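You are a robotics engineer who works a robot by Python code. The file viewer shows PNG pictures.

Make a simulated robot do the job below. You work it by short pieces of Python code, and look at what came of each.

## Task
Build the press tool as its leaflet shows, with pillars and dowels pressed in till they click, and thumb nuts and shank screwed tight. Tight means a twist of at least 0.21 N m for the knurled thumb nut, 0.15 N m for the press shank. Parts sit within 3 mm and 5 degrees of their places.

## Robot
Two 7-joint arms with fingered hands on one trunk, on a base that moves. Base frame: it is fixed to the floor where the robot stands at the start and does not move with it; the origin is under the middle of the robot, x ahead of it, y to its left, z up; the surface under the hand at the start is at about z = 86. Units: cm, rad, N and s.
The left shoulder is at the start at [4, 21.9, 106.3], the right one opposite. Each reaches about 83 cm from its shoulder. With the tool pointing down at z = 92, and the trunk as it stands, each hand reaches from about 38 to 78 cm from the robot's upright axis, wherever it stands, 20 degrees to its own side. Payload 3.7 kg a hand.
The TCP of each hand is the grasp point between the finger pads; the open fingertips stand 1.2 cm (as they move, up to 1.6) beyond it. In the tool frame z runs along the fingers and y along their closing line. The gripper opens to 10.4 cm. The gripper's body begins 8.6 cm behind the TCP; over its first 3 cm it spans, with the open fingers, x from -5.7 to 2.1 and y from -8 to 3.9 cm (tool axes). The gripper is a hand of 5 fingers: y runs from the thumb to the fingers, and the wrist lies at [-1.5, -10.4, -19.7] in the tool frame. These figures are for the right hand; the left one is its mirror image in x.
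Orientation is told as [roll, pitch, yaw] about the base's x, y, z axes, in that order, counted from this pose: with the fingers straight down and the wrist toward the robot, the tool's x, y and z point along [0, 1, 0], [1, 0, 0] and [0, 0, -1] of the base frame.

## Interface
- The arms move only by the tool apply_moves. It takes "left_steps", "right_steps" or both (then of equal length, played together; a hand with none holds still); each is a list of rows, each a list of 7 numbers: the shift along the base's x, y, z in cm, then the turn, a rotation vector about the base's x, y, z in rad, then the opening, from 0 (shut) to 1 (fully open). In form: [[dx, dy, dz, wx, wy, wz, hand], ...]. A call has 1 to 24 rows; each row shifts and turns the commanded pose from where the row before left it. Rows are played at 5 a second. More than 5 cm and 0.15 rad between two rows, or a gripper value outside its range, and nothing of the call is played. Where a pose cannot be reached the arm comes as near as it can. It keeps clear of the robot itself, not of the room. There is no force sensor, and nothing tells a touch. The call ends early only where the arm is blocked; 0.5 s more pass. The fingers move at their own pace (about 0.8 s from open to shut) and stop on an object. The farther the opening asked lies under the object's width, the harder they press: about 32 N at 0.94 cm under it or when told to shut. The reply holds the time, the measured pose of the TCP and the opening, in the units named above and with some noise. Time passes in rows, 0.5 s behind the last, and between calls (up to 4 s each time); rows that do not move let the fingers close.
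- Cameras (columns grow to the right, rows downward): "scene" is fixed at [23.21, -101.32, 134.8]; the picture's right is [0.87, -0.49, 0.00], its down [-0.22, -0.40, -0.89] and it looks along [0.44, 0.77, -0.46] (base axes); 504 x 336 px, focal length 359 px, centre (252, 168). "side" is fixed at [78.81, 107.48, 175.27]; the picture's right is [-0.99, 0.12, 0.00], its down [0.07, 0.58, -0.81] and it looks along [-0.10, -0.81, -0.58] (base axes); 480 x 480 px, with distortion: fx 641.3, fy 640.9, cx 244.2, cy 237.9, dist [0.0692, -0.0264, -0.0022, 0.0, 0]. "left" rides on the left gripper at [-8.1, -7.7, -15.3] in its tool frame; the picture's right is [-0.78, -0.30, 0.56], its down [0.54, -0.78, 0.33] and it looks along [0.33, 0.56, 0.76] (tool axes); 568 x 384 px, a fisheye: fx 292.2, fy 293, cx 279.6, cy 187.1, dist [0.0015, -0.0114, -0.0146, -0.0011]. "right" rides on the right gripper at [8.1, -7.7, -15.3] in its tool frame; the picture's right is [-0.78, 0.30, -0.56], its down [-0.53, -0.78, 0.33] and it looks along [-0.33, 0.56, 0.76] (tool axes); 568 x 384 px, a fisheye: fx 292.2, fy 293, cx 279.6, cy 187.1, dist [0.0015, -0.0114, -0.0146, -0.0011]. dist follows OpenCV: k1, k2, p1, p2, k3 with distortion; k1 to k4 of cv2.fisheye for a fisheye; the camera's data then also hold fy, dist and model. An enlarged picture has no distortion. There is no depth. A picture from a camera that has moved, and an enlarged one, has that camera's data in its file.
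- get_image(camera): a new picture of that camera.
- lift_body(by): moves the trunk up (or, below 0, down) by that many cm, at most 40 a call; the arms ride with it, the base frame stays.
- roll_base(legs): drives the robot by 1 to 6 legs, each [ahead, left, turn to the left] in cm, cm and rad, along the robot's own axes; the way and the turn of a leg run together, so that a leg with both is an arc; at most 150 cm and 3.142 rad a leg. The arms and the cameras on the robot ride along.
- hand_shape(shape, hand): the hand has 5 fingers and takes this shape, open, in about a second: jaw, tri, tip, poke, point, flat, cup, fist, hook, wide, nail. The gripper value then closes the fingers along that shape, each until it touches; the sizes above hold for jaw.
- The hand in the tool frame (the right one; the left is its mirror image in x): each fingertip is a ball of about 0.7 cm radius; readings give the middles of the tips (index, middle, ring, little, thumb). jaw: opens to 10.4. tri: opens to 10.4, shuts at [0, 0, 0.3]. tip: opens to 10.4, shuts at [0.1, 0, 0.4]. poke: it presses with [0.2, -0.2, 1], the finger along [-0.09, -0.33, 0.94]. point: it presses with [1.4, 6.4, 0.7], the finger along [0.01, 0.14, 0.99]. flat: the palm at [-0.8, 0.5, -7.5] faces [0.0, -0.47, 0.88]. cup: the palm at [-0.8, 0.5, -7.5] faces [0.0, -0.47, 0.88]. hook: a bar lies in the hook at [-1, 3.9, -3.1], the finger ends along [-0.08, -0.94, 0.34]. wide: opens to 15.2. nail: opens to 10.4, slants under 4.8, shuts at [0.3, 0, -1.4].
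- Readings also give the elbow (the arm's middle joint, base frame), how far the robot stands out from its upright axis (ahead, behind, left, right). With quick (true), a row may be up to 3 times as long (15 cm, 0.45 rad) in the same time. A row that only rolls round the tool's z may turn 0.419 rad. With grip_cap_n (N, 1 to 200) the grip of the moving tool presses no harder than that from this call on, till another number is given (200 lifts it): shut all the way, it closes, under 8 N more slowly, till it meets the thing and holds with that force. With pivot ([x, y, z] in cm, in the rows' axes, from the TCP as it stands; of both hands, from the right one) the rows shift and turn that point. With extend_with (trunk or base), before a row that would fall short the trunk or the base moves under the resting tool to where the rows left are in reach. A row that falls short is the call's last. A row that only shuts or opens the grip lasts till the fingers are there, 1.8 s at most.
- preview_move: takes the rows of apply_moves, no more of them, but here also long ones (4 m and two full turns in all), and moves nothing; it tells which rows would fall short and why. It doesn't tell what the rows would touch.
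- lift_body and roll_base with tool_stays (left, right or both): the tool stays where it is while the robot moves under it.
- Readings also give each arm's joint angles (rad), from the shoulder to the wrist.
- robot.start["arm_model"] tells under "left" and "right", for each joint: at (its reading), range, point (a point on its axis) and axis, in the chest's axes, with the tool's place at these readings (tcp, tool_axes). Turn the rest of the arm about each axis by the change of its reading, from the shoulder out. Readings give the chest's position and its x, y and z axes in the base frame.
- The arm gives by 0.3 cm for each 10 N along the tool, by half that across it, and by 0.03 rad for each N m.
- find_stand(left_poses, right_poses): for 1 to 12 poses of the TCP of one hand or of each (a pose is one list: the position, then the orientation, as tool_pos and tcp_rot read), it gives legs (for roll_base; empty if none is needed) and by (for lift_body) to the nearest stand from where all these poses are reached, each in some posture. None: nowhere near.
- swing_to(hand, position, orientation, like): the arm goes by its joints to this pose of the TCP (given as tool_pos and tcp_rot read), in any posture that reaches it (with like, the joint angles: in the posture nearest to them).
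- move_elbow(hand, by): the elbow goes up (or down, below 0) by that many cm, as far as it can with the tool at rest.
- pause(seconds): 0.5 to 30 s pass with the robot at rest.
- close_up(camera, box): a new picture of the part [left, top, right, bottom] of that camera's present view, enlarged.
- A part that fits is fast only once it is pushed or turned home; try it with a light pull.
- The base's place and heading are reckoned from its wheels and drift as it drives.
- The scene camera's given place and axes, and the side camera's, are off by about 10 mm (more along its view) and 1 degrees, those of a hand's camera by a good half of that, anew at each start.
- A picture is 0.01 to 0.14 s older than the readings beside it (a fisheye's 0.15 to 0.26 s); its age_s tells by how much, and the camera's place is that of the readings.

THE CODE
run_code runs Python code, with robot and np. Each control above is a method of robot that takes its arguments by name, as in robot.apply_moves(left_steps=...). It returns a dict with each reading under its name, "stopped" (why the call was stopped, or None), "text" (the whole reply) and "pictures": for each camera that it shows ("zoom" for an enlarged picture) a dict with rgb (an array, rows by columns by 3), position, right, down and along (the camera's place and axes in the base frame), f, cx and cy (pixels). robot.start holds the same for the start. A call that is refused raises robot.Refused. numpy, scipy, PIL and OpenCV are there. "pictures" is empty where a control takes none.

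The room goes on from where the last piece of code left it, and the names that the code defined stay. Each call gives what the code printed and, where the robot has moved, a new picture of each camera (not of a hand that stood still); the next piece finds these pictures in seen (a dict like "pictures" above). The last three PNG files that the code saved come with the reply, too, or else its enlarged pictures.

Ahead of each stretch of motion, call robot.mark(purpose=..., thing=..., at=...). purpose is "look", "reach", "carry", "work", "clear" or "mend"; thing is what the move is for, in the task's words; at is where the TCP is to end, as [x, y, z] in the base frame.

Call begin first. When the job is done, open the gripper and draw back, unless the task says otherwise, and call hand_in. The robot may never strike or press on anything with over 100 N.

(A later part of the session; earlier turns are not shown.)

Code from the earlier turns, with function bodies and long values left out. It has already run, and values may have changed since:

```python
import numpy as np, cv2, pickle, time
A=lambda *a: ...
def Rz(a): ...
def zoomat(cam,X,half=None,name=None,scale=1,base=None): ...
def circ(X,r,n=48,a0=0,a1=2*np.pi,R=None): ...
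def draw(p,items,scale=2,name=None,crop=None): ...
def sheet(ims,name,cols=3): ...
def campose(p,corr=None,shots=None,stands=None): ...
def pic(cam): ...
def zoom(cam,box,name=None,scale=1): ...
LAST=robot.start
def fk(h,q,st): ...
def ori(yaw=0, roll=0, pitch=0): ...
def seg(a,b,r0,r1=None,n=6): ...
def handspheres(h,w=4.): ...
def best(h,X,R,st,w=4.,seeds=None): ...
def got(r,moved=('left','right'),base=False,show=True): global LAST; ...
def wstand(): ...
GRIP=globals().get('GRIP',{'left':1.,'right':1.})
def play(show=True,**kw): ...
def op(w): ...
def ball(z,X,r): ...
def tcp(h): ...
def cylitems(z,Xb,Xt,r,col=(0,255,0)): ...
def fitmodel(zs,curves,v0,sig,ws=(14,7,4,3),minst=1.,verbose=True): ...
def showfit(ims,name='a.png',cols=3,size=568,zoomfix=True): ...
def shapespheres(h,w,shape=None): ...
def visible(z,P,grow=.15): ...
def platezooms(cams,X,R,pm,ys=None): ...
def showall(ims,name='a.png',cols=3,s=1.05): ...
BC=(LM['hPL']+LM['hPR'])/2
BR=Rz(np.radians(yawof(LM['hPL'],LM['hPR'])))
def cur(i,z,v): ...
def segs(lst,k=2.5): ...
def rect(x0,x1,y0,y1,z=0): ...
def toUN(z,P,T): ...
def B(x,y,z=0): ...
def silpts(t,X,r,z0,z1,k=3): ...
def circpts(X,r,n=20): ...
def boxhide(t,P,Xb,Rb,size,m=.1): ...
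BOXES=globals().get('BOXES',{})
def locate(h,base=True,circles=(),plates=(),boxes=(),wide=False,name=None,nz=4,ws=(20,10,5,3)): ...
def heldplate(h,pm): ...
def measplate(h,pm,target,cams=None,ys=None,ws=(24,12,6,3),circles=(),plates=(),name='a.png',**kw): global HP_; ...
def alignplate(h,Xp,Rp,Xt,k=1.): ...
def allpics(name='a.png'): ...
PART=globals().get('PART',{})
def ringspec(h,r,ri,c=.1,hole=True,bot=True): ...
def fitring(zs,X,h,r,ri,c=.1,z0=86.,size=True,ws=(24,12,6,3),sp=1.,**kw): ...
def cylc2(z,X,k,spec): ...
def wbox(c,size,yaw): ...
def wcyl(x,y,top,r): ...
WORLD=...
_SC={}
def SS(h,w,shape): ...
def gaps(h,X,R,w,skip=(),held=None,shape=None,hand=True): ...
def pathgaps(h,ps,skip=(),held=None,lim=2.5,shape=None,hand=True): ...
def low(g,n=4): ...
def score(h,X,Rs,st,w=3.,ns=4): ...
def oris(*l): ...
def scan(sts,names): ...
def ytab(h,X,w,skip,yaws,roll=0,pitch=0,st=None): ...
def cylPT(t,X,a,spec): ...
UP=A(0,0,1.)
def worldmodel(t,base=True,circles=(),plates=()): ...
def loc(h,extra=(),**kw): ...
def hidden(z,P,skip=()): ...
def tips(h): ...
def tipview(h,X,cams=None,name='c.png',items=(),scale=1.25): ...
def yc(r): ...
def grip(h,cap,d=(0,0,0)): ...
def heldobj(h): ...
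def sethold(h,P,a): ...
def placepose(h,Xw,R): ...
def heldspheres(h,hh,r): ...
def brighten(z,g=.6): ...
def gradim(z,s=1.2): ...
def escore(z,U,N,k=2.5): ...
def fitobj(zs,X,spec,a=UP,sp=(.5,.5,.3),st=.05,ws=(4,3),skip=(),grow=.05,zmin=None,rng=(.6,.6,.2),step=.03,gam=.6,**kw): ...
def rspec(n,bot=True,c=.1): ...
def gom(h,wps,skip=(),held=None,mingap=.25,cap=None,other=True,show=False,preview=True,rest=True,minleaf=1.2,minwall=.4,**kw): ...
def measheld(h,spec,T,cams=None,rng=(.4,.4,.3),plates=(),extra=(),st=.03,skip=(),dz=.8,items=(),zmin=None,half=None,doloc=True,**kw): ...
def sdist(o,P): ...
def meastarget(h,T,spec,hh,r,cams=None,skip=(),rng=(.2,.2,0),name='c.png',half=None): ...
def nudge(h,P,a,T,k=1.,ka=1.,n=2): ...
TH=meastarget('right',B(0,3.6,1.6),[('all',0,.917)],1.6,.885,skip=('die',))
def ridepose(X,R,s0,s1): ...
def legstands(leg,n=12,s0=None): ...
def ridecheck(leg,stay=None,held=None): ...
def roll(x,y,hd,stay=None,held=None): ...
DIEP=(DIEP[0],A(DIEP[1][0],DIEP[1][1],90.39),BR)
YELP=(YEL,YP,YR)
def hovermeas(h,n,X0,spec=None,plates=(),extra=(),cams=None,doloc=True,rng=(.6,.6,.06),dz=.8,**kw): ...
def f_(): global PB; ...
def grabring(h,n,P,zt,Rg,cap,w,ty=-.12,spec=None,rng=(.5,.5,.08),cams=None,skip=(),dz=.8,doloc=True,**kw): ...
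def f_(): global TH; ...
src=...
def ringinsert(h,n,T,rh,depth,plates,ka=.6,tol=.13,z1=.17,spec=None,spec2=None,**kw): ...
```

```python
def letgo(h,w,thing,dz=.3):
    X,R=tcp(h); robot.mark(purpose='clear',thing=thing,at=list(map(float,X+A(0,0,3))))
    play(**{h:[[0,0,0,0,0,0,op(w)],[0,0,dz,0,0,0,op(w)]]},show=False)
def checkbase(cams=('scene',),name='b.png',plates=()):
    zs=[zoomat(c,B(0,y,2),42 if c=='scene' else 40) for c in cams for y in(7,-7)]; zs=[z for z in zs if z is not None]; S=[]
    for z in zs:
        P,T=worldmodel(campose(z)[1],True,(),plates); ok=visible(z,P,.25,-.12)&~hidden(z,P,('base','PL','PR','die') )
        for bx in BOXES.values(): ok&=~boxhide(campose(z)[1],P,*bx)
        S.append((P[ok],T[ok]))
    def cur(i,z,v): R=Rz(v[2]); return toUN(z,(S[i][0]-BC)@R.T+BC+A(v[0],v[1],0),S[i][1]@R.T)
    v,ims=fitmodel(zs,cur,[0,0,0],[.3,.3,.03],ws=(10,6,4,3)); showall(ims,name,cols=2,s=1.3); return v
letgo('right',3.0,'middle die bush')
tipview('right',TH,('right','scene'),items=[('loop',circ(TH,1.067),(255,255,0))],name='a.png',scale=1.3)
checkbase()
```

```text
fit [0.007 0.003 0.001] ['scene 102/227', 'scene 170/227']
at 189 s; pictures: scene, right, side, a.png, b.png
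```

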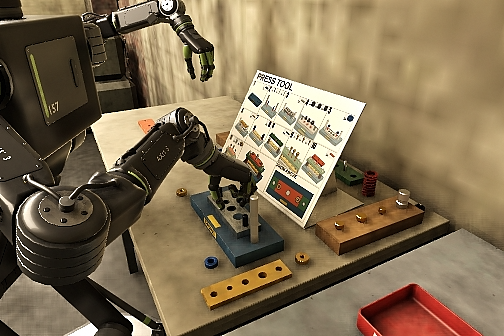

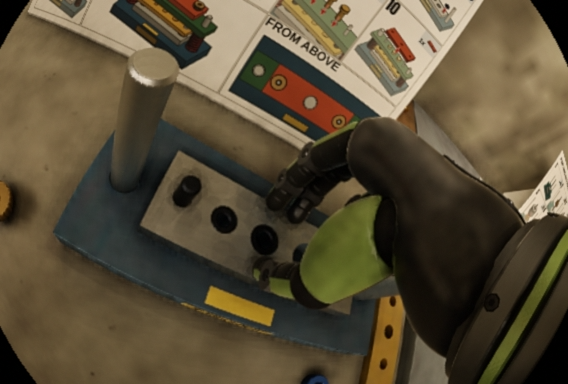

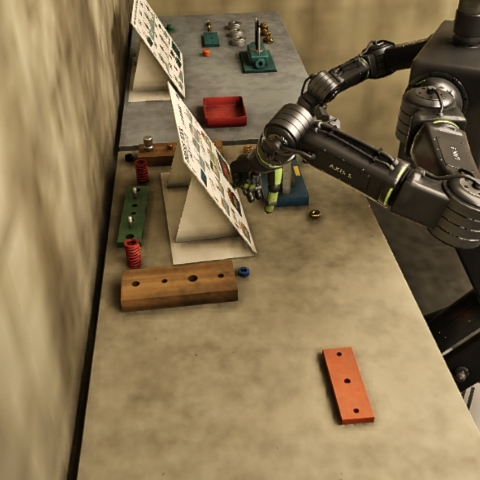

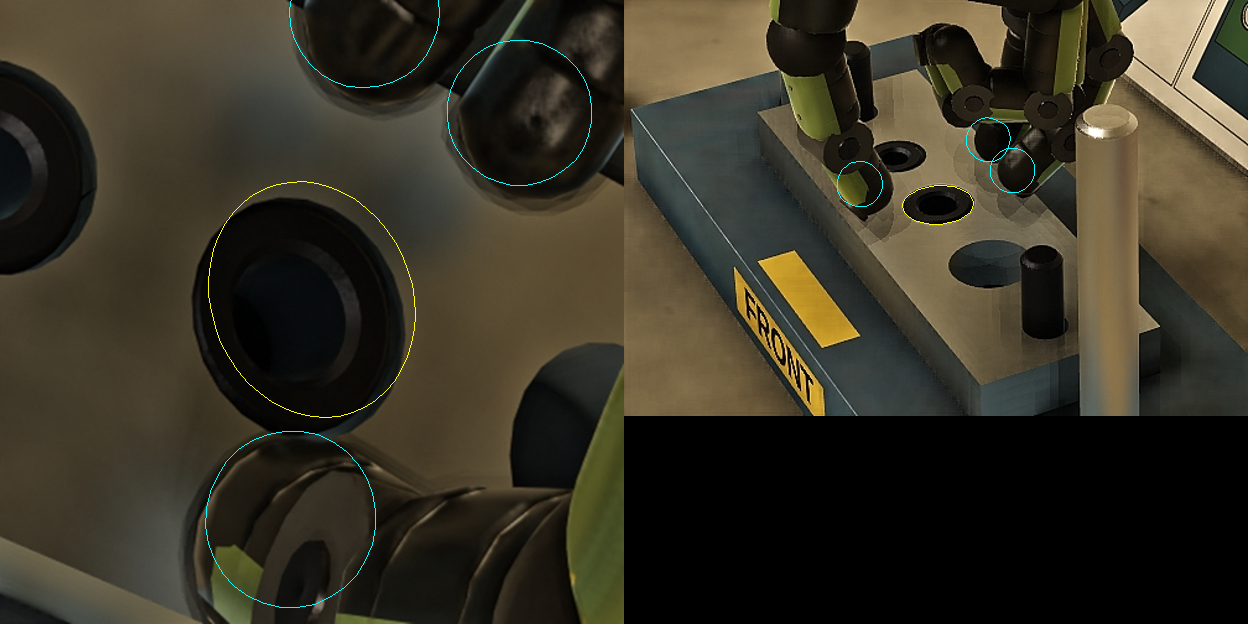

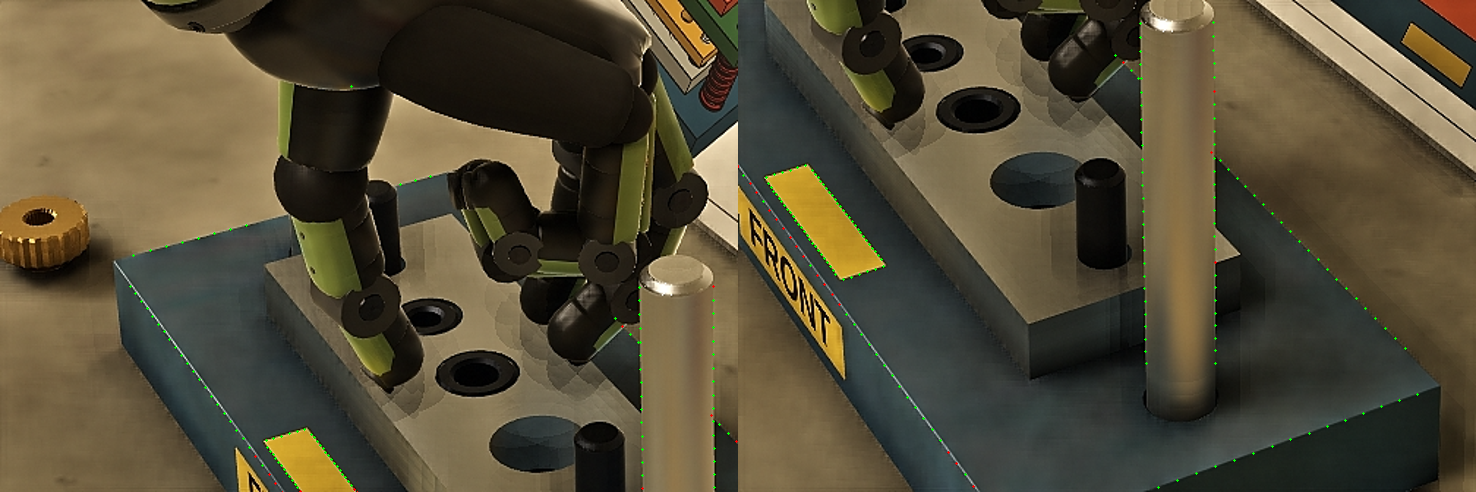

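```python
def f_():
    s=wstand(); R=Rz(s[3]); c=A(s[0],s[1],0); ims=[]
    for cam,box,ly in(('scene',[0,130,200,336],-10),('side',[340,170,480,480],10)):
        z=zoom(cam,box); it=[]
        for zz,col in((86,(0,255,0)),(78,(255,255,0)),(100,(0,255,255))):
            it+=[('line',A([c+R@A(x,ly,zz) for x in(-30,10)]),col),('x',A([c+R@A(x,ly,zz) for x in(-30,-20,-10,0,10)]),col)]
        it.append(('line',A([c+R@A(0,ly,zz) for zz in(30,110)]),(255,0,0)))
        ims.append(draw(brighten(z),it,1.8))
    sheet(ims,'a.png',2)
f_()
```

```text
at 189 s; pictures: a.png
```

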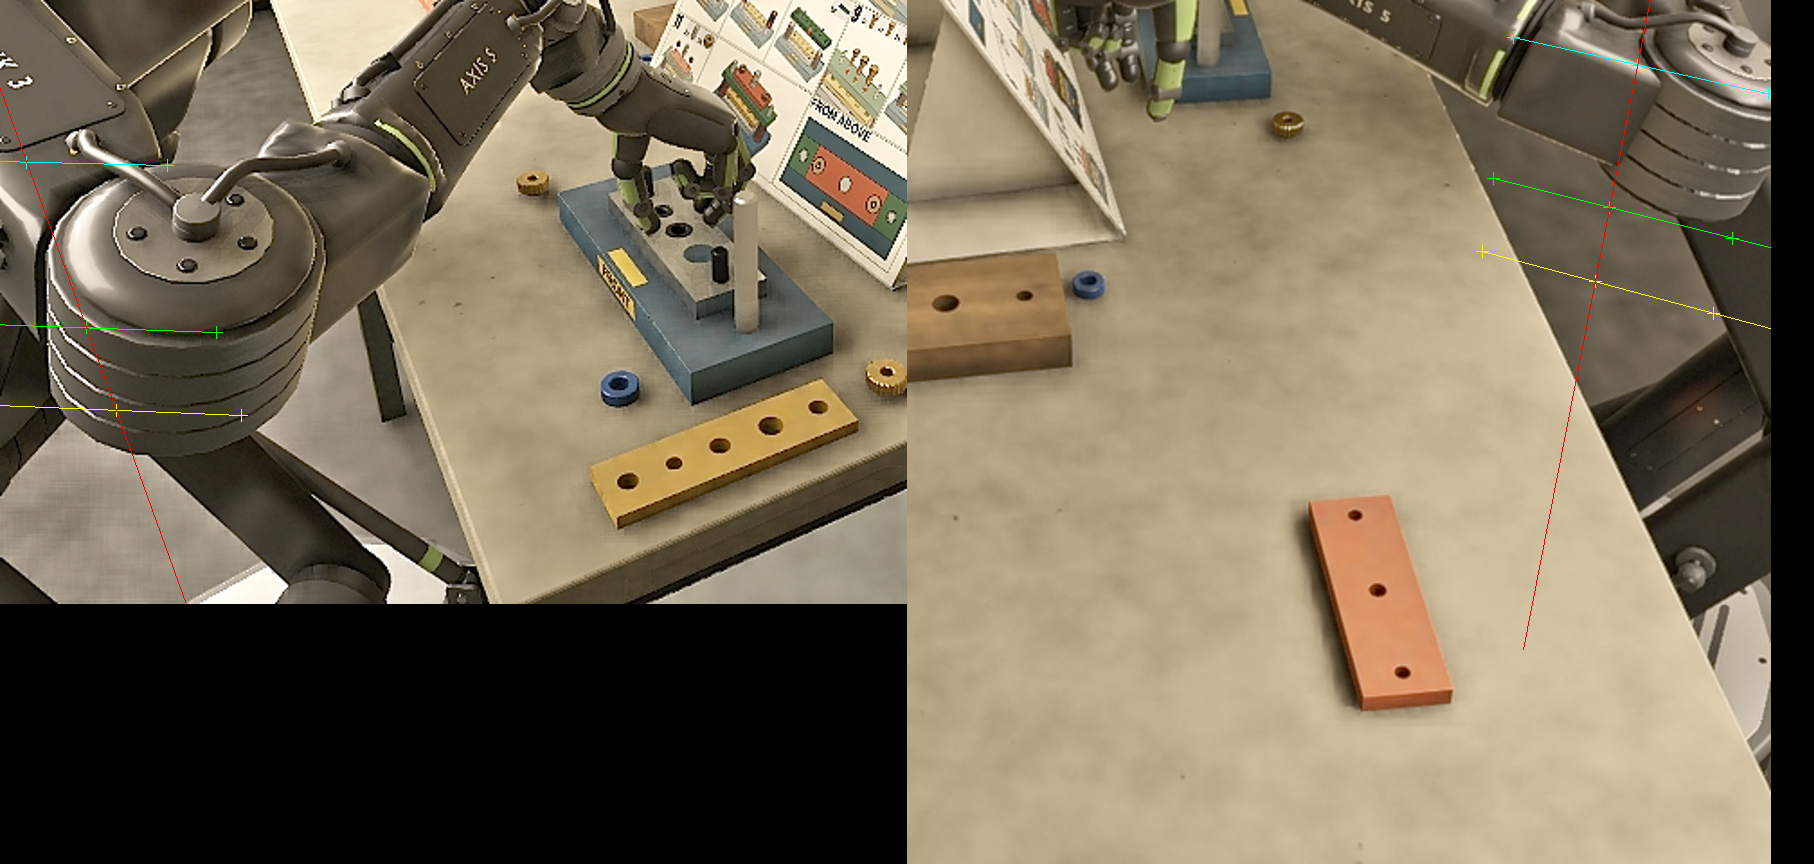

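```python
def f_():
    X,R=tcp('right')
    robot.mark(purpose='reach',thing='large die bush',at=[92.8,-58.2,87.6])
    st=A(31,-23.5,122.2,np.radians(10))
    print(best('right',A(92.78,-58.22,87.4),ori(85,-12),st), best('right',A(92.78,-58.22,97),ori(85,-12),st)[0])
    gom('right',[(X+A(0,0,7),None,op(3.3)),(A(57.5,-49,101.5),ori(30),None),(A(63,-58,102),ori(55),None)],rnd=5,rest=False)
    roll(31,-23.5,10,stay='right')
f_()
```

```text
(np.float64(7.262953379502584), array([ 1.095,  0.944, -1.215,  0.761,  2.099, -1.2  , -1.802]), {'leaf': np.float64(12.761434328687452), 'wall': np.float64(0.2029778098246936), 'chest': np.float64(15.118887751598635), 'armz': np.float64(102.0182699699606)}) 6.927039570512516
right 12 rows {'leaf': (8.75, 10), 'wall': (27.77, 12), 'chest': (9.22, 12), 'armz': (103.77, 0), '-err': (-0.02, 12), 'jm': (0.43, 2)} q [ 1.452  0.249 -1.178  0.594  1.814 -1.455 -1.24 ] elb [ 30.644 -57.651 119.424]
gaps right {'die': (0.48, 0), 'base': (2.08, 0)}
arm-arm (28.5, 2)
preview: ['every row is in reach']
at [ 63.162 -57.93  101.788] want [ 63. -58. 102.] q [1.449, 0.229, -1.122, 0.571, 1.761, -1.482, -1.234] w 3.25
leg [16.021 -5.314  0.754]
left ends [ 50.901  24.023 109.774] {'jm': 3.98, 'err': 5.0, 'aleaf': 13.18, 'leaf': 13.55, 'armz': 16.87}
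right ends [ 63.162 -57.93  101.788] {'jm': 2.85, 'err': 4.89, 'aleaf': 8.91, 'chest': 9.04, 'leaf': 9.18}
t 198.7 stopped None chest [31.14, -23.65, 122.22]
  left [51.59, 24.05, 109.8] [0.002, -0.004, -0.404] w 3.23 q [1.62, 2.037, -1.335, 2.112, 1.995, -1.243, -0.489] elb [14.43, 25.46, 121.97]
  right [62.98, -58.59, 102.18] [0.001, 0.006, 0.946] w 3.25 q [1.035, 2.115, -1.271, 2.236, 2.197, -0.808, -0.909] elb [30.69, -74.43, 130.22]
stand [ 30.776 -23.64  122.22    0.158] 9.065415032447438
at 199 s; pictures: scene, right, left, side
```

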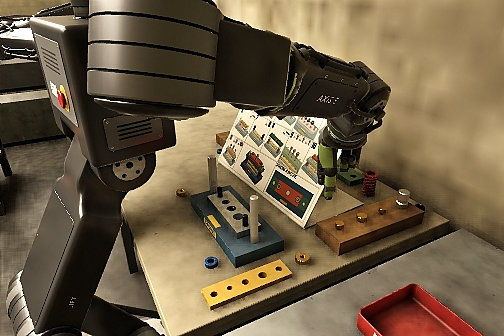

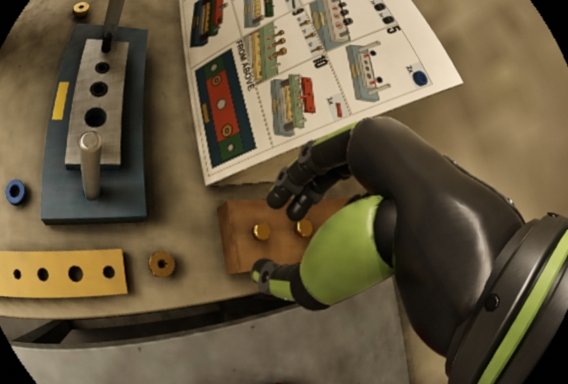

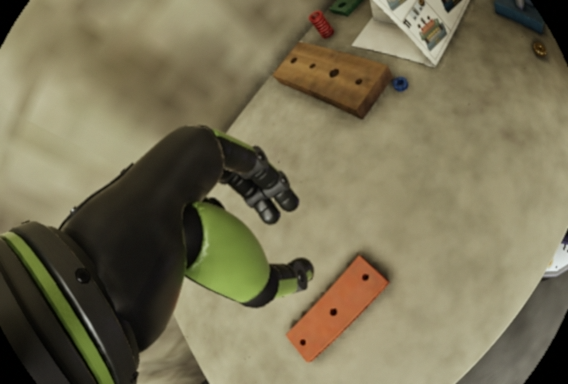

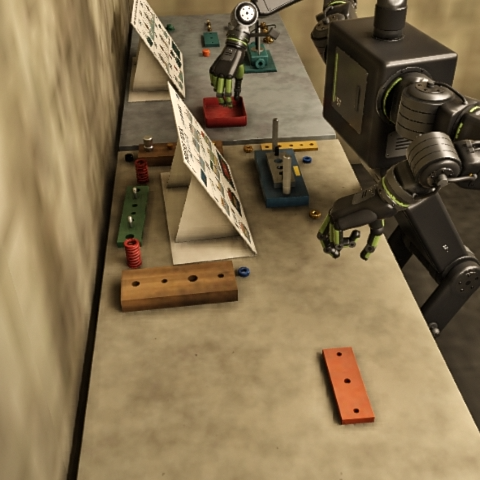

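```python
def f_():
    loc('right',plates=[DIEP,YELP],wide=True,nz=5); print(wstand())
    X,R=tcp('right')
    for yaw,rl,pt in[(85,-12,0),(82,-14,0),(80,-15,0),(80,-17,-4),(85,-14,-5),(78,-15,-6)]:
        Rg=ori(yaw,rl,pt); Xg=A(92.78,-58.22,87.15)-Rg@A(0,-.12,.37); g=gaps('right',Xg,Rg,3.2,skip=('bushL',)); b=best('right',Xg,Rg,wstand()); print(yaw,rl,pt,low(g,4),b[2]['wall'])
f_()
```

```text
wide [0.815 0.    0.    0.2  ]
located right d [ 0.023  0.024 -0.014] [0.001 0.001 0.002] good 583/604 tcp [ 62.61  -58.653 102.017]
 stand [-0.381 -0.268 -0.001]
[ 30.735 -23.873 122.22    0.16 ]
85 -12 0 {'bench': 0.26, 'wall': 0.45, 'blockB': 0.85, 'shank': 2.25} 0.27307003201651125
82 -14 0 {'bench': 0.23, 'wall': 0.54, 'blockB': 0.93, 'shank': 2.24} 0.24495649832987565
80 -15 0 {'bench': 0.21, 'wall': 0.57, 'blockB': 0.97, 'shank': 2.28} 0.20807535534209476
80 -17 -4 {'bench': 0.35, 'blockB': 0.71, 'wall': 0.83, 'shank': 1.82} 0.3555377910755937
85 -14 -5 {'bench': 0.33, 'wall': 0.68, 'blockB': 0.83, 'shank': 1.78} 0.41824658567095985
78 -15 -6 {'bench': 0.29, 'wall': 0.62, 'blockB': 0.64, 'shank': 2.02} 0.19261280640943423
at 199 s; pictures: b.png
```

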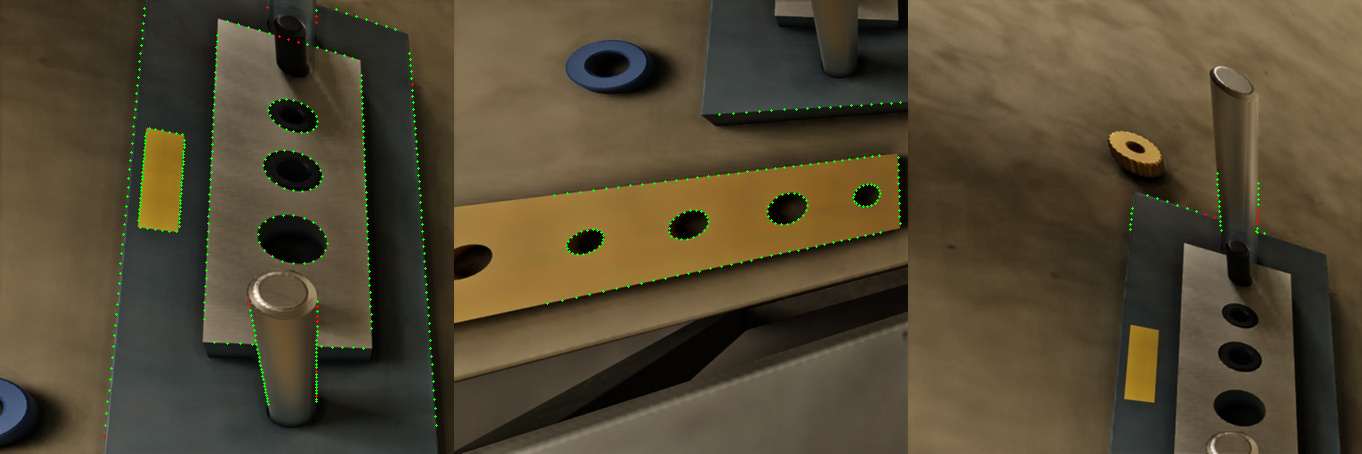

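```python
def shape(h,s):
    r=robot.hand_shape(shape=s,hand=h); got(r,moved=[h],show=False); GRIP[h]=1.; print(LAST[h+'_shape'],LAST[h+'_grip_width'],LAST[h+'_fingertips'])
shape('right','tip')
def f_():
    X,R=tcp('right'); ims=[]
    for c in('scene','side'):
        z=zoomat(c,X+R@A(-1,0,-5),60 if c=='scene' else 45); S=shapespheres('right',10.3); ims.append(draw(brighten(z),[('loop',ball(z,X+R@A(p),.67),(0,255,255)) for p in LAST['right_fingertips']],1.8))
    sheet(ims,'a.png',2)
f_()
```

```text
tip 10.14 [[0.04, 5.72, 0.24], [-0.85, -0.4, -4.43], [-2.53, -0.71, -5.5], [-3.57, -0.85, -6.08], [0.03, -5.9, 0.24]]
at 200 s; pictures: scene, right, side, a.png
```

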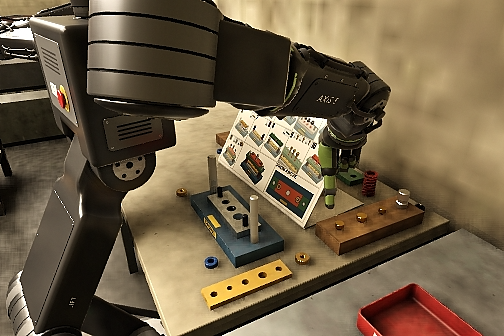

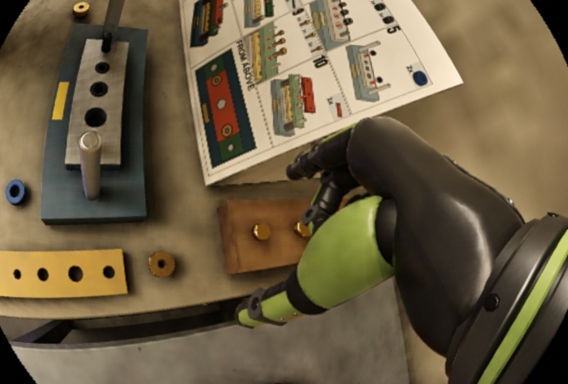

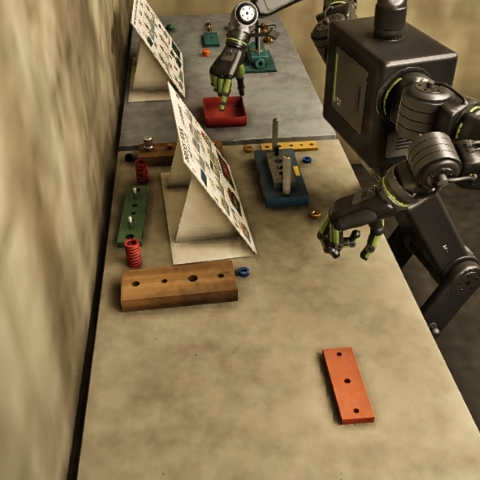

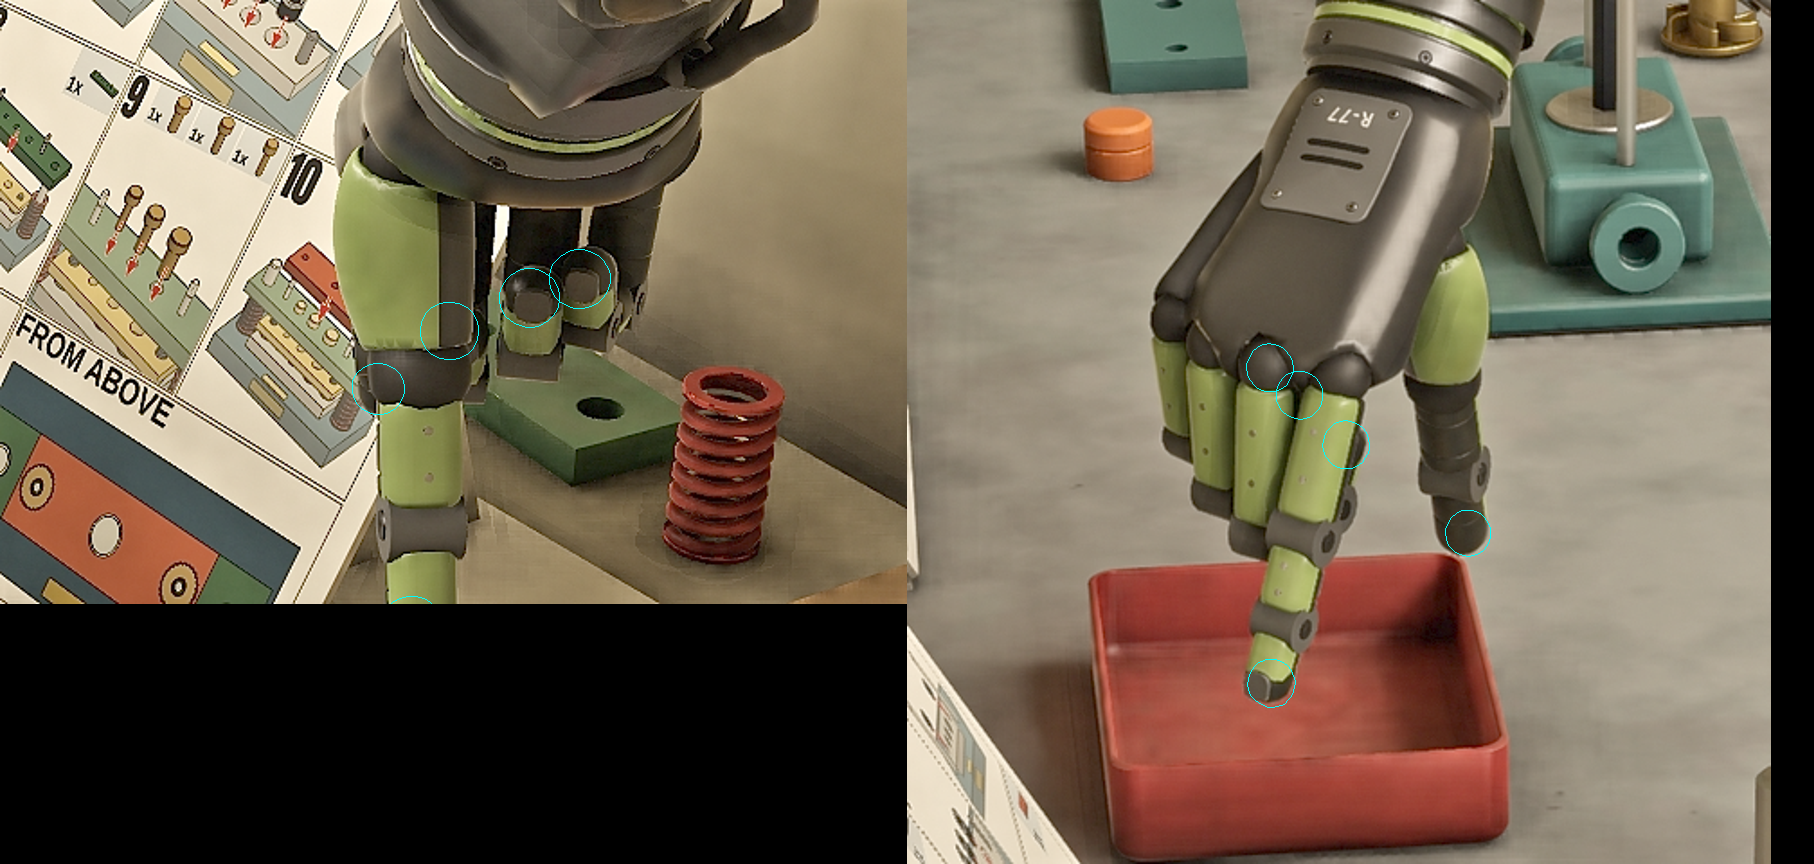

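```python
src='''
def shapespheres(h,w,shape=None):
    shape=shape or LAST[h+'_shape']
    if shape in('jaw','wide'): return handspheres(h,w)
    k=w/2+.7; S=[]; tip=shape in('tip','nail')
    for x,xk,xm in([(.05,.7,1.15)] if tip else [(.88,1.0,1.15),(-.88,-1.0,-1.15)]):
        dip=((x+xk)/2 if tip else x,k+.75,-1.2); pip=(xk,1.9+.68*k,-3.5); S+=[seg((x,k,.4),dip,.68,.8,3),seg(dip,pip,.8,.9,3),seg(pip,(xm,2.7,-8.6),.9,1.0,5)]
    for x,xk,dz in[(-2.5,-3.0,0),(-3.7,-4.8,0)]+([(-.85,-1.1,1.2)] if tip else []):
        S+=[seg((xk,2.6,-8.8),(xk*.97,2.3,-4.4+dz*.7),.9,.9,4),seg((xk*.97,2.3,-4.4+dz*.7),(x*1.05,.3,-4.6+dz),.85,.8,3),seg((x*1.05,.3,-4.6+dz),(x,-.7,-5.9+dz),.8,.7,2)]
    S+=[seg((0,-k,.3),(0,-k-1.,-1.5),.7,.95,3),seg((0,-k-1.,-1.5),(0,-2.7-.6*k,-4.3),.9,1.1,3),seg((0,-2.7-.6*k,-4.3),(0.,-4.4-.2*k,-8.5),1.2,1.8,4)]
    for x in(0.2,-1.8,-3.6): S.append(seg((x,1.7,-10.2),(x*.6-.4,-4.3,-12.6),2.,2.8,4))
    S+=[seg((-1.5,-5,-12.8),(-1.5,-7.1,-15.3),3.6,4.2,2),A([[8.1,-7.7,-15.3,2.5],[5,-7.7,-15.3,2.5]])]
    S=np.vstack(S)
    if h=='left': S[:,0]*=-1
    return S
def armspheres(h,q,st,w=4.):
    x,R,P,Ax=fk(h,q,st); S=SS(h,w,LAST[h+'_shape'] if LAST[h+'_shape'] in('tri','tip','nail') else 'jaw'); H=np.hstack([S[:,:3]@R.T+x,S[:,3:]])
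    Wr=seg(P[5]-Ax[5]*1.5,P[5]+Ax[5]*1.5,4.8,n=2)
    return np.vstack([H,Wr]),seg(P[3],P[5],5.8,5.0,9),seg(P[1],P[3],5.8,5.8,7)
def tips(h): X,R=tcp(h); return A(LAST[h+'_fingertips'])[[0,4] if LAST[h+'_shape'] in('tip','nail') else [0,1,4]]@R.T+X
'''
open('lib17.py','a').write(src); exec(src); _SC.clear()
def f_():
    out=[]
    for yaw in(70,75,80,85,90):
        for rl in(-18,-22,-26):
            Rg=ori(yaw,rl,0); Xg=A(92.78,-58.22,87.25)-Rg@A(0,0,.35); g=gaps('right',Xg,Rg,3.4,skip=('bushL','bench')); print(yaw,rl,low(g,3))
f_()
```

```text
70 -18 {'blockB': 0.42, 'wall': 0.62, 'shank': 2.07}
70 -22 {'blockB': 0.24, 'wall': 1.02, 'shank': 1.69}
70 -26 {'blockB': 0.07, 'shank': 1.33, 'wall': 1.43}
75 -18 {'blockB': 0.61, 'wall': 0.74, 'shank': 2.37}
75 -22 {'blockB': 0.41, 'wall': 1.15, 'shank': 2.05}
75 -26 {'blockB': 0.21, 'wall': 1.57, 'shank': 1.76}
80 -18 {'blockB': 0.85, 'wall': 0.89, 'shank': 2.01}
80 -22 {'blockB': 0.63, 'wall': 1.31, 'shank': 1.65}
80 -26 {'blockB': 0.42, 'shank': 1.35, 'wall': 1.74}
85 -18 {'blockB': 0.99, 'wall': 1.06, 'shank': 1.65}
85 -22 {'blockB': 0.81, 'shank': 1.26, 'wall': 1.48}
85 -26 {'blockB': 0.56, 'shank': 0.92, 'wall': 1.92}
90 -18 {'blockB': 0.71, 'wall': 1.26, 'shank': 1.3}
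90 -22 {'blockB': 0.52, 'shank': 0.88, 'wall': 1.68}
90 -26 {'blockB': 0.35, 'shank': 0.49, 'wall': 2.11}
at 200 s; pictures: none, as the robot has not moved
```

```python
BLK=[[(A(p)) for p in e] for e in[((89.7,-61.55,89.19),(90.0,-53.6,89.19)),((89.7,-61.55,89.19),(65.72,-60.6,89.19)),((90.0,-53.6,89.19),(65.97,-52.7,89.19))]]
def f_():
    global PB
    Rg=ori(84,-20); X0=A(92.78,-58.22,86); Xg=X0+A(0,0,1.27)-Rg@A(0,0,.35)
    gom('right',[(A(78,-59.5,100.5),ori(75,-12),op(3.6)),(Xg+A(-.8,0,10.5),Rg,None),(Xg+A(-.3,0,2.0),None,None,2)],rnd=4)
    tipview('right',X0+A(0,0,3),items=cylitems(pic('right'),X0,X0+A(0,0,1.6),1.185))
f_()
```

```text
right 14 rows {'leaf': (4.78, 3), 'wall': (1.53, 14), 'chest': (15.98, 14), 'armz': (103.65, 14), '-err': (-0.01, 8), 'jm': (0.28, 0)} q [ 1.004  1.055 -1.101  1.033  2.029 -1.043 -1.733] elb [ 57.104 -68.703 113.892]
gaps right {'bushL': (1.39, 14), 'blockB': (1.51, 14), 'wall': (1.53, 14), 'shank': (2.24, 14)}
arm-arm (32.2, 0)
preview: ['every row is in reach']
at [ 92.621 -58.1    89.495] want [ 92.361 -58.207  89.599] q [0.991, 1.052, -1.073, 1.042, 2.002, -1.049, -1.714] w 3.83
at 205 s; pictures: scene, right, side, c.png
```

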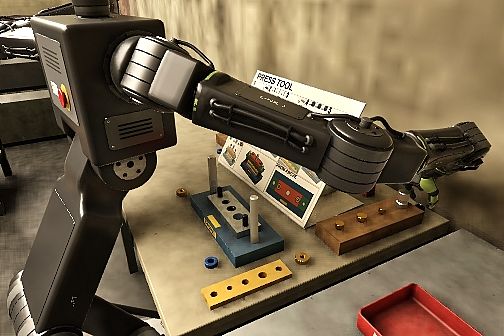

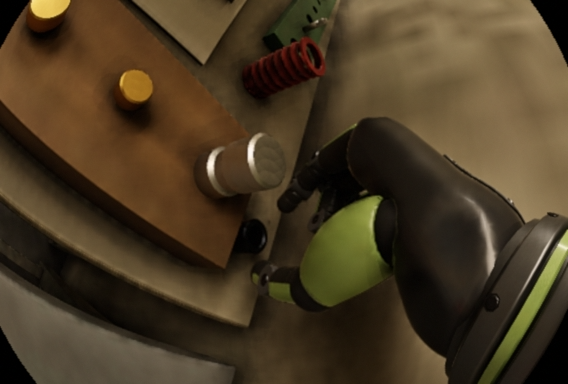

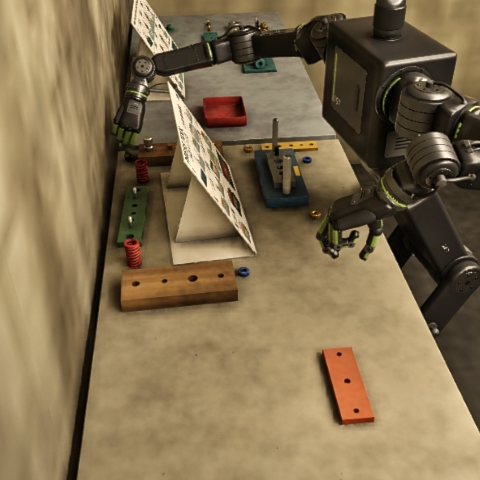

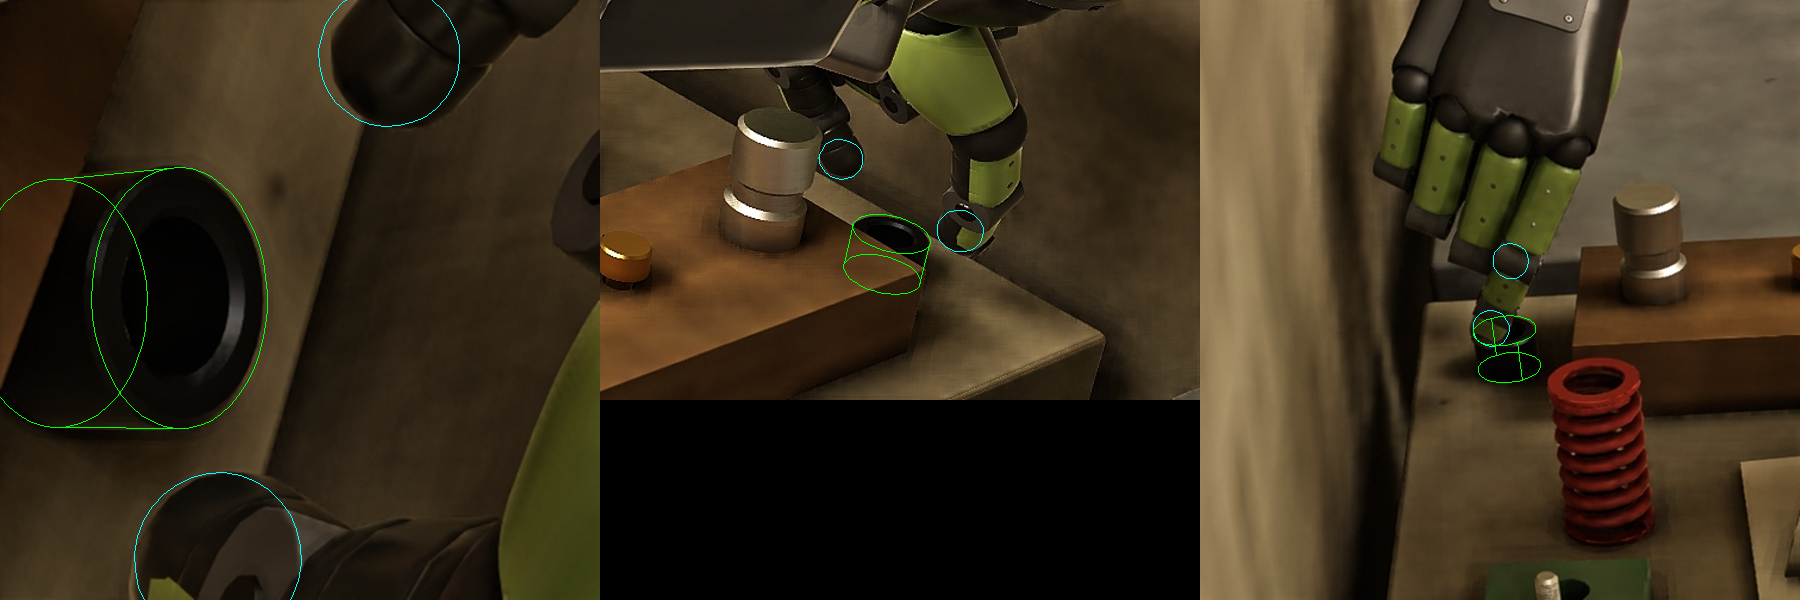

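```python
SPRT=[('far',5.97,1.636,80),('all',5.97,1.075)]
def f_():
    global PB
    X0=A(92.78,-58.22,86)
    zs=[zoomat(c,(86.86,-57.48,91.5)) for c in('scene','side')]
    def cur(i,z,v):
        P,T=cylPT(campose(z)[1],v[:3],UP,[('all',0,v[3]-.15),('sil',-.3,-1.7,v[3]),('sil',-3.0,-3.8,v[3])]); return toUN(z,P,T)
    v,ims=fitmodel(zs,cur,[86.86,-57.48,93.15,1.2],[.2,.2,.2,.2],ws=(8,4,3)); PART['shank']=v; showfit(ims,'c.png')
    loc('right',base=False,extra=[[tuple(e) for e in BLK[:2]],((88.875,-45.794,86),SPRT),(v[:3],[('all',0,v[3]-.15),('sil',-.3,-1.7,v[3])])],boxes=[],ws=(12,6,4,3))
    PB=hovermeas('right','bushL',X0,spec=rspec('bushL',bot=False),cams=('right','scene','side'),doloc=False,rng=(.4,.4,.06)); print(tips('right'))
f_()
```

```text
fit [ 86.875 -57.503  93.194   1.243] ['scene 86/92', 'side 86/92']
located right d [ 0.142  0.125 -0.142] [ 0.001 -0.001  0.002] good 176/202 tcp [ 92.763 -57.975  89.353]
fit [ 92.817 -58.156  86.005  -0.006   0.001] ['right 129/154', 'scene 79/110', 'side 50/60']
bushL [ 92.817 -58.156  86.005] d [0.037 0.064 0.005] in tool [ 1.069 -0.167  3.174] score 0.67
[[ 93.194 -55.548  88.931]
 [ 92.551 -60.608  89.086]]
at 205 s; pictures: c.png, b.png, a.png
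```

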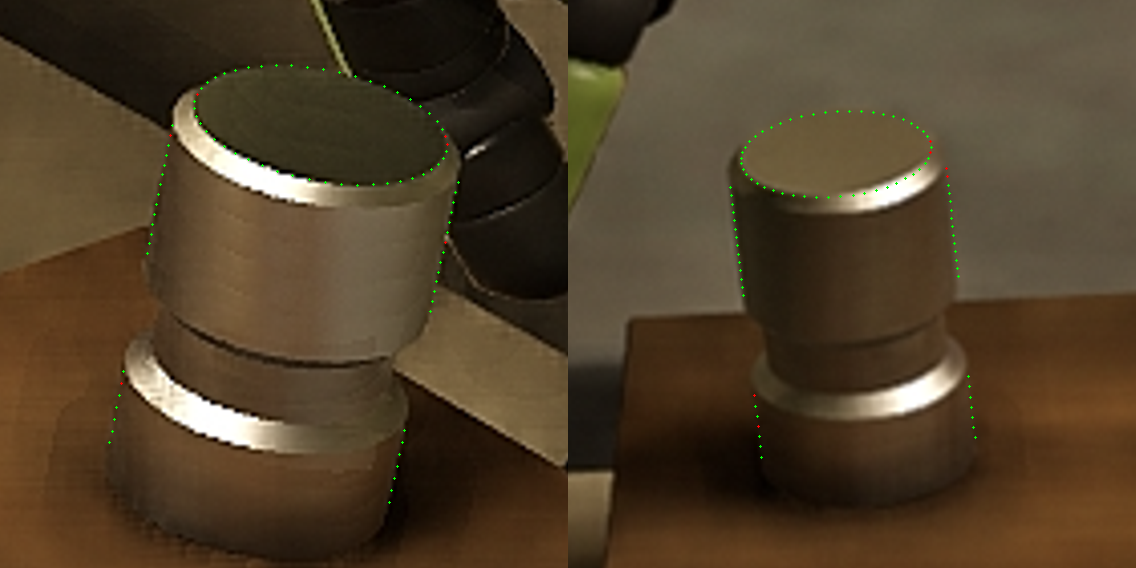

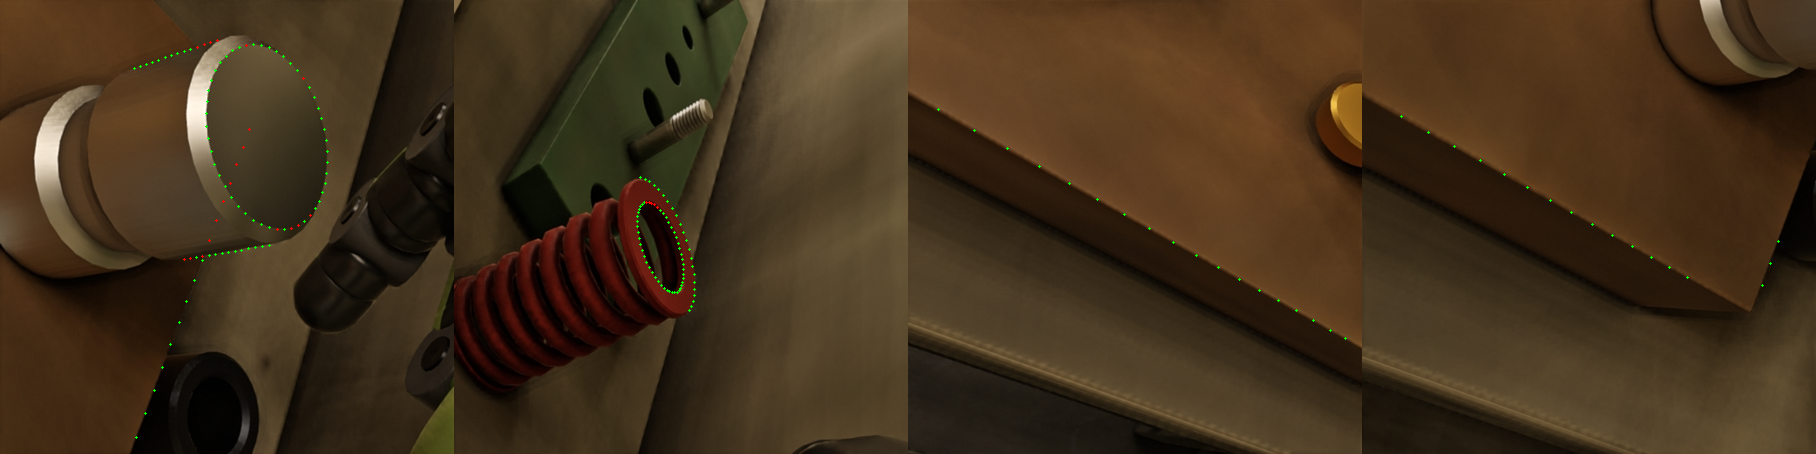

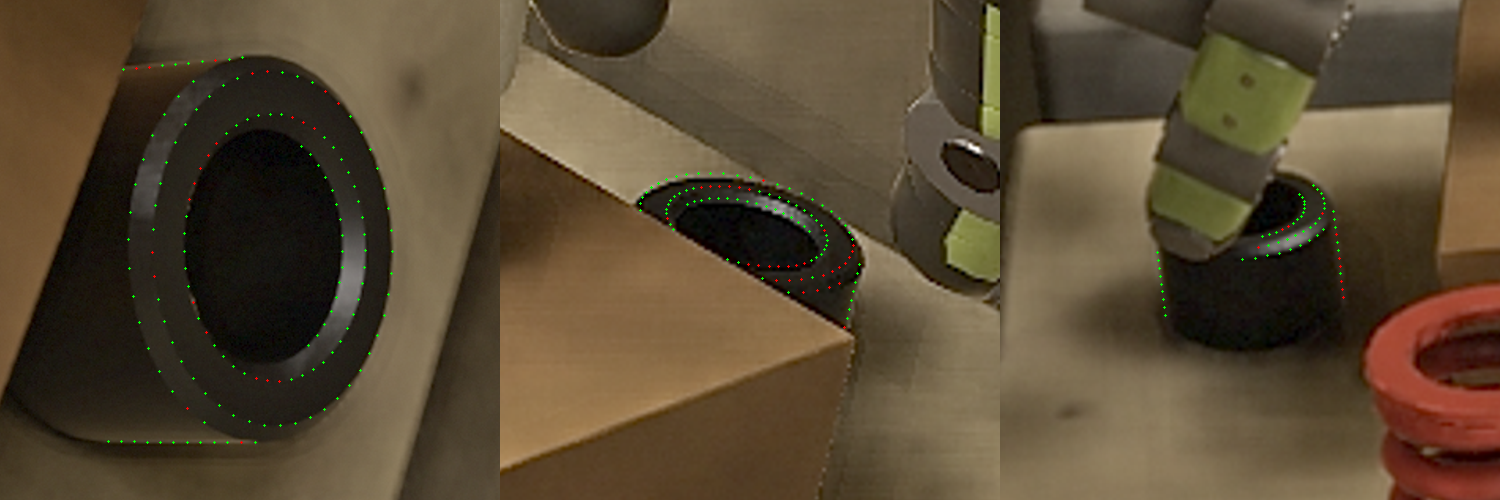

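```python
LOCB=lambda:dict(base=False,extra=[[tuple(e) for e in BLK[:2]],((88.875,-45.794,86),SPRT),(PART['shank'][:3],[('all',0,1.095),('sil',-.3,-1.7,1.243)])],ws=(12,6,4,3))
def f_():
    Rg=ori(84,-20); Xg=PB+A(0,0,1.24)-Rg@A(.02,-.05,.33)
    gom('right',[(Xg,Rg,op(3.2),1.2)],rnd=0,skip=('bushL',))
    loc('right',**LOCB(),name=None); T=tips('right'); print(T,T.mean(0)-PB)
    tipview('right',PB+A(0,0,1.3),items=cylitems(pic('right'),PB,PB+A(0,0,1.6),1.185))
f_()
```

```text
right 2 rows {'leaf': (13.61, 0), 'wall': (1.13, 0), 'chest': (15.64, 2), 'armz': (101.62, 2), '-err': (-0.02, 0), 'jm': (0.84, 2)} q [ 0.961  1.012 -1.069  0.975  2.02  -1.034 -1.776] elb [ 57.632 -67.882 112.779]
gaps right {'bench': (0.49, 2), 'blockB': (0.99, 2), 'wall': (1.12, 0), 'shank': (1.62, 2)}
at [ 92.423 -58.37   87.839] want [ 92.729 -58.097  87.562] q [0.955, 1.037, -1.059, 1.009, 2.019, -1.033, -1.759] w 3.24
located right d [ 0.217  0.222 -0.076] [0.    0.001 0.001] good 168/198 tcp [ 92.641 -58.148  87.764]
[[ 92.986 -55.91   87.418]
 [ 92.467 -60.531  87.484]] [-0.091 -0.065  1.446]
at 206 s; pictures: scene, right, side, c.png
```

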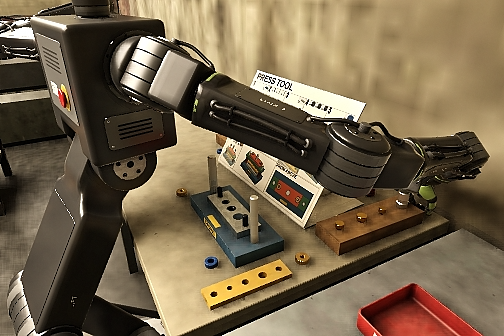

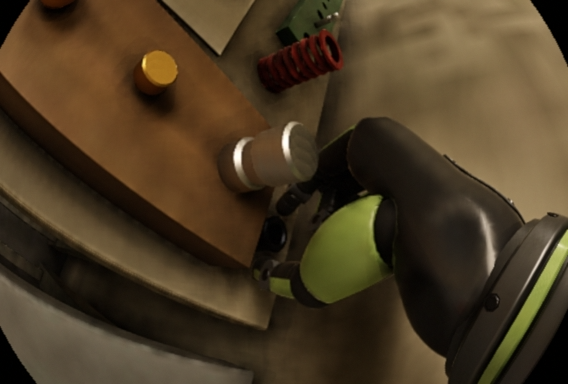

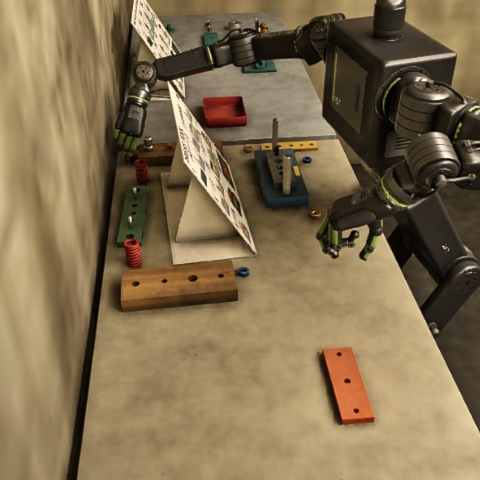

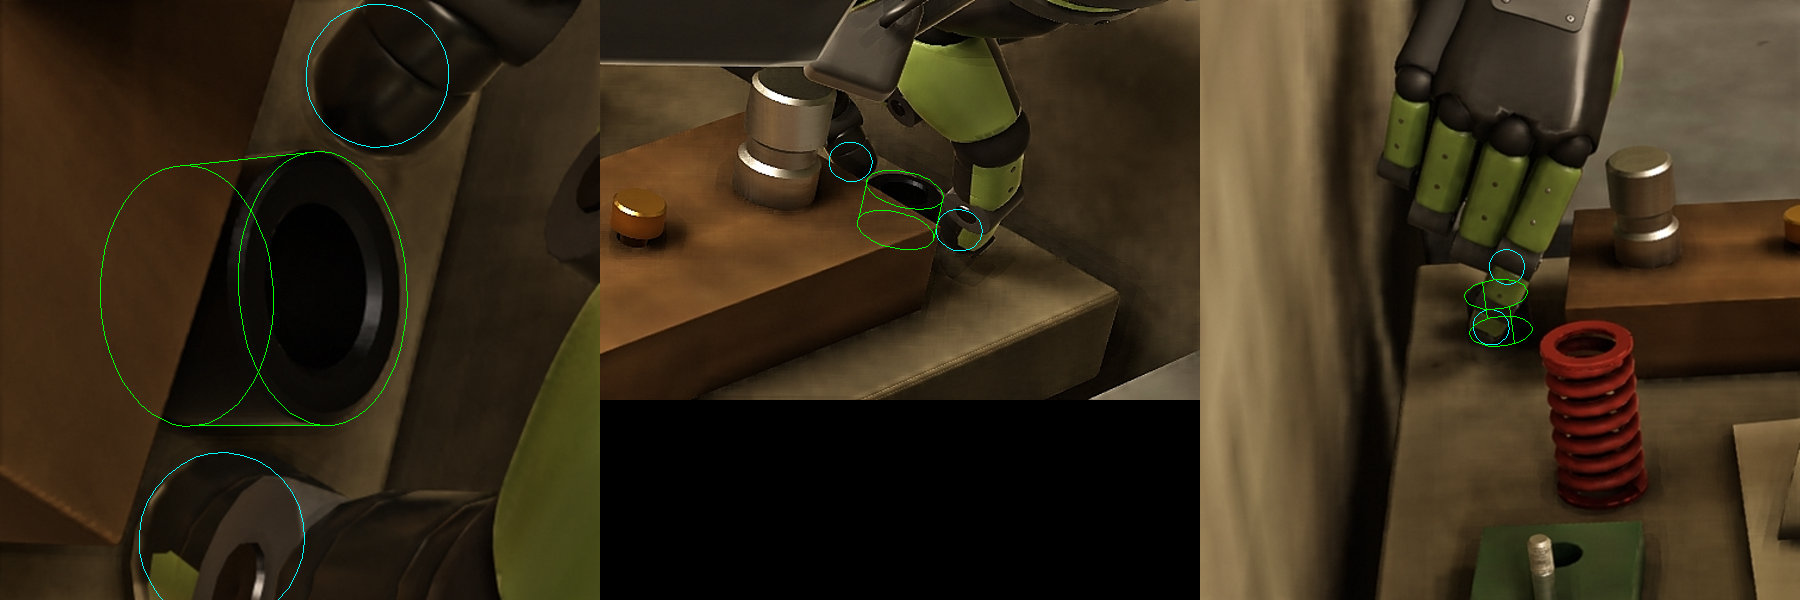

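```python
def f_():
    play(right=[[.07,.04,-.25,0,0,0,op(3.2)],[0,0,0,0,0,0,op(3.2)],[0,0,0,0,0,0,0.]],grip_cap_n=7,hold=1,show=False); print(LAST['right_grip_width'],LAST['right_fingertips'])
    loc('right',**LOCB(),name=None); T=tips('right'); print(T,T.mean(0)-PB)
    zs=[zoomat(c,PB+A(0,0,1.2)) for c in('right','scene')]
    P2,a,ims=fitobj(zs,PB,rspec('bushL',bot=False),sp=(.3,.3,.06),st=.04,skip=('bushL',),rng=(.5,.5,.06)); showfit(ims,size=500); print('moved',P2-PB,'tilt',a[:2],'score %.2f'%fitobj.score); sethold('right',P2,a)
f_()
```

```text
1.89 [[0.05, 1.59, 0.45], [-0.79, -0.33, -5.65], [-2.41, -0.69, -6.34], [-3.55, -0.71, -6.96], [0.01, -1.66, 0.31]]
located right d [ 0.089  0.134 -0.103] [ 0.    -0.001  0.002] good 159/197 tcp [ 92.761 -58.06   87.46 ]
[[ 93.035 -56.488  87.027]
 [ 92.682 -59.719  87.159]] [0.042 0.053 1.088]
fit [ 92.97  -58.154  85.863  -0.019   0.014] ['right 103/122', 'scene 59/66']
moved [ 0.154  0.003 -0.142] tilt [-0.019  0.014] score 0.64
held {'p': array([ 0.341, -0.078,  1.575]), 'a': array([-0.323,  0.016, -0.946])}
at 208 s; pictures: scene, right, side, a.png
```

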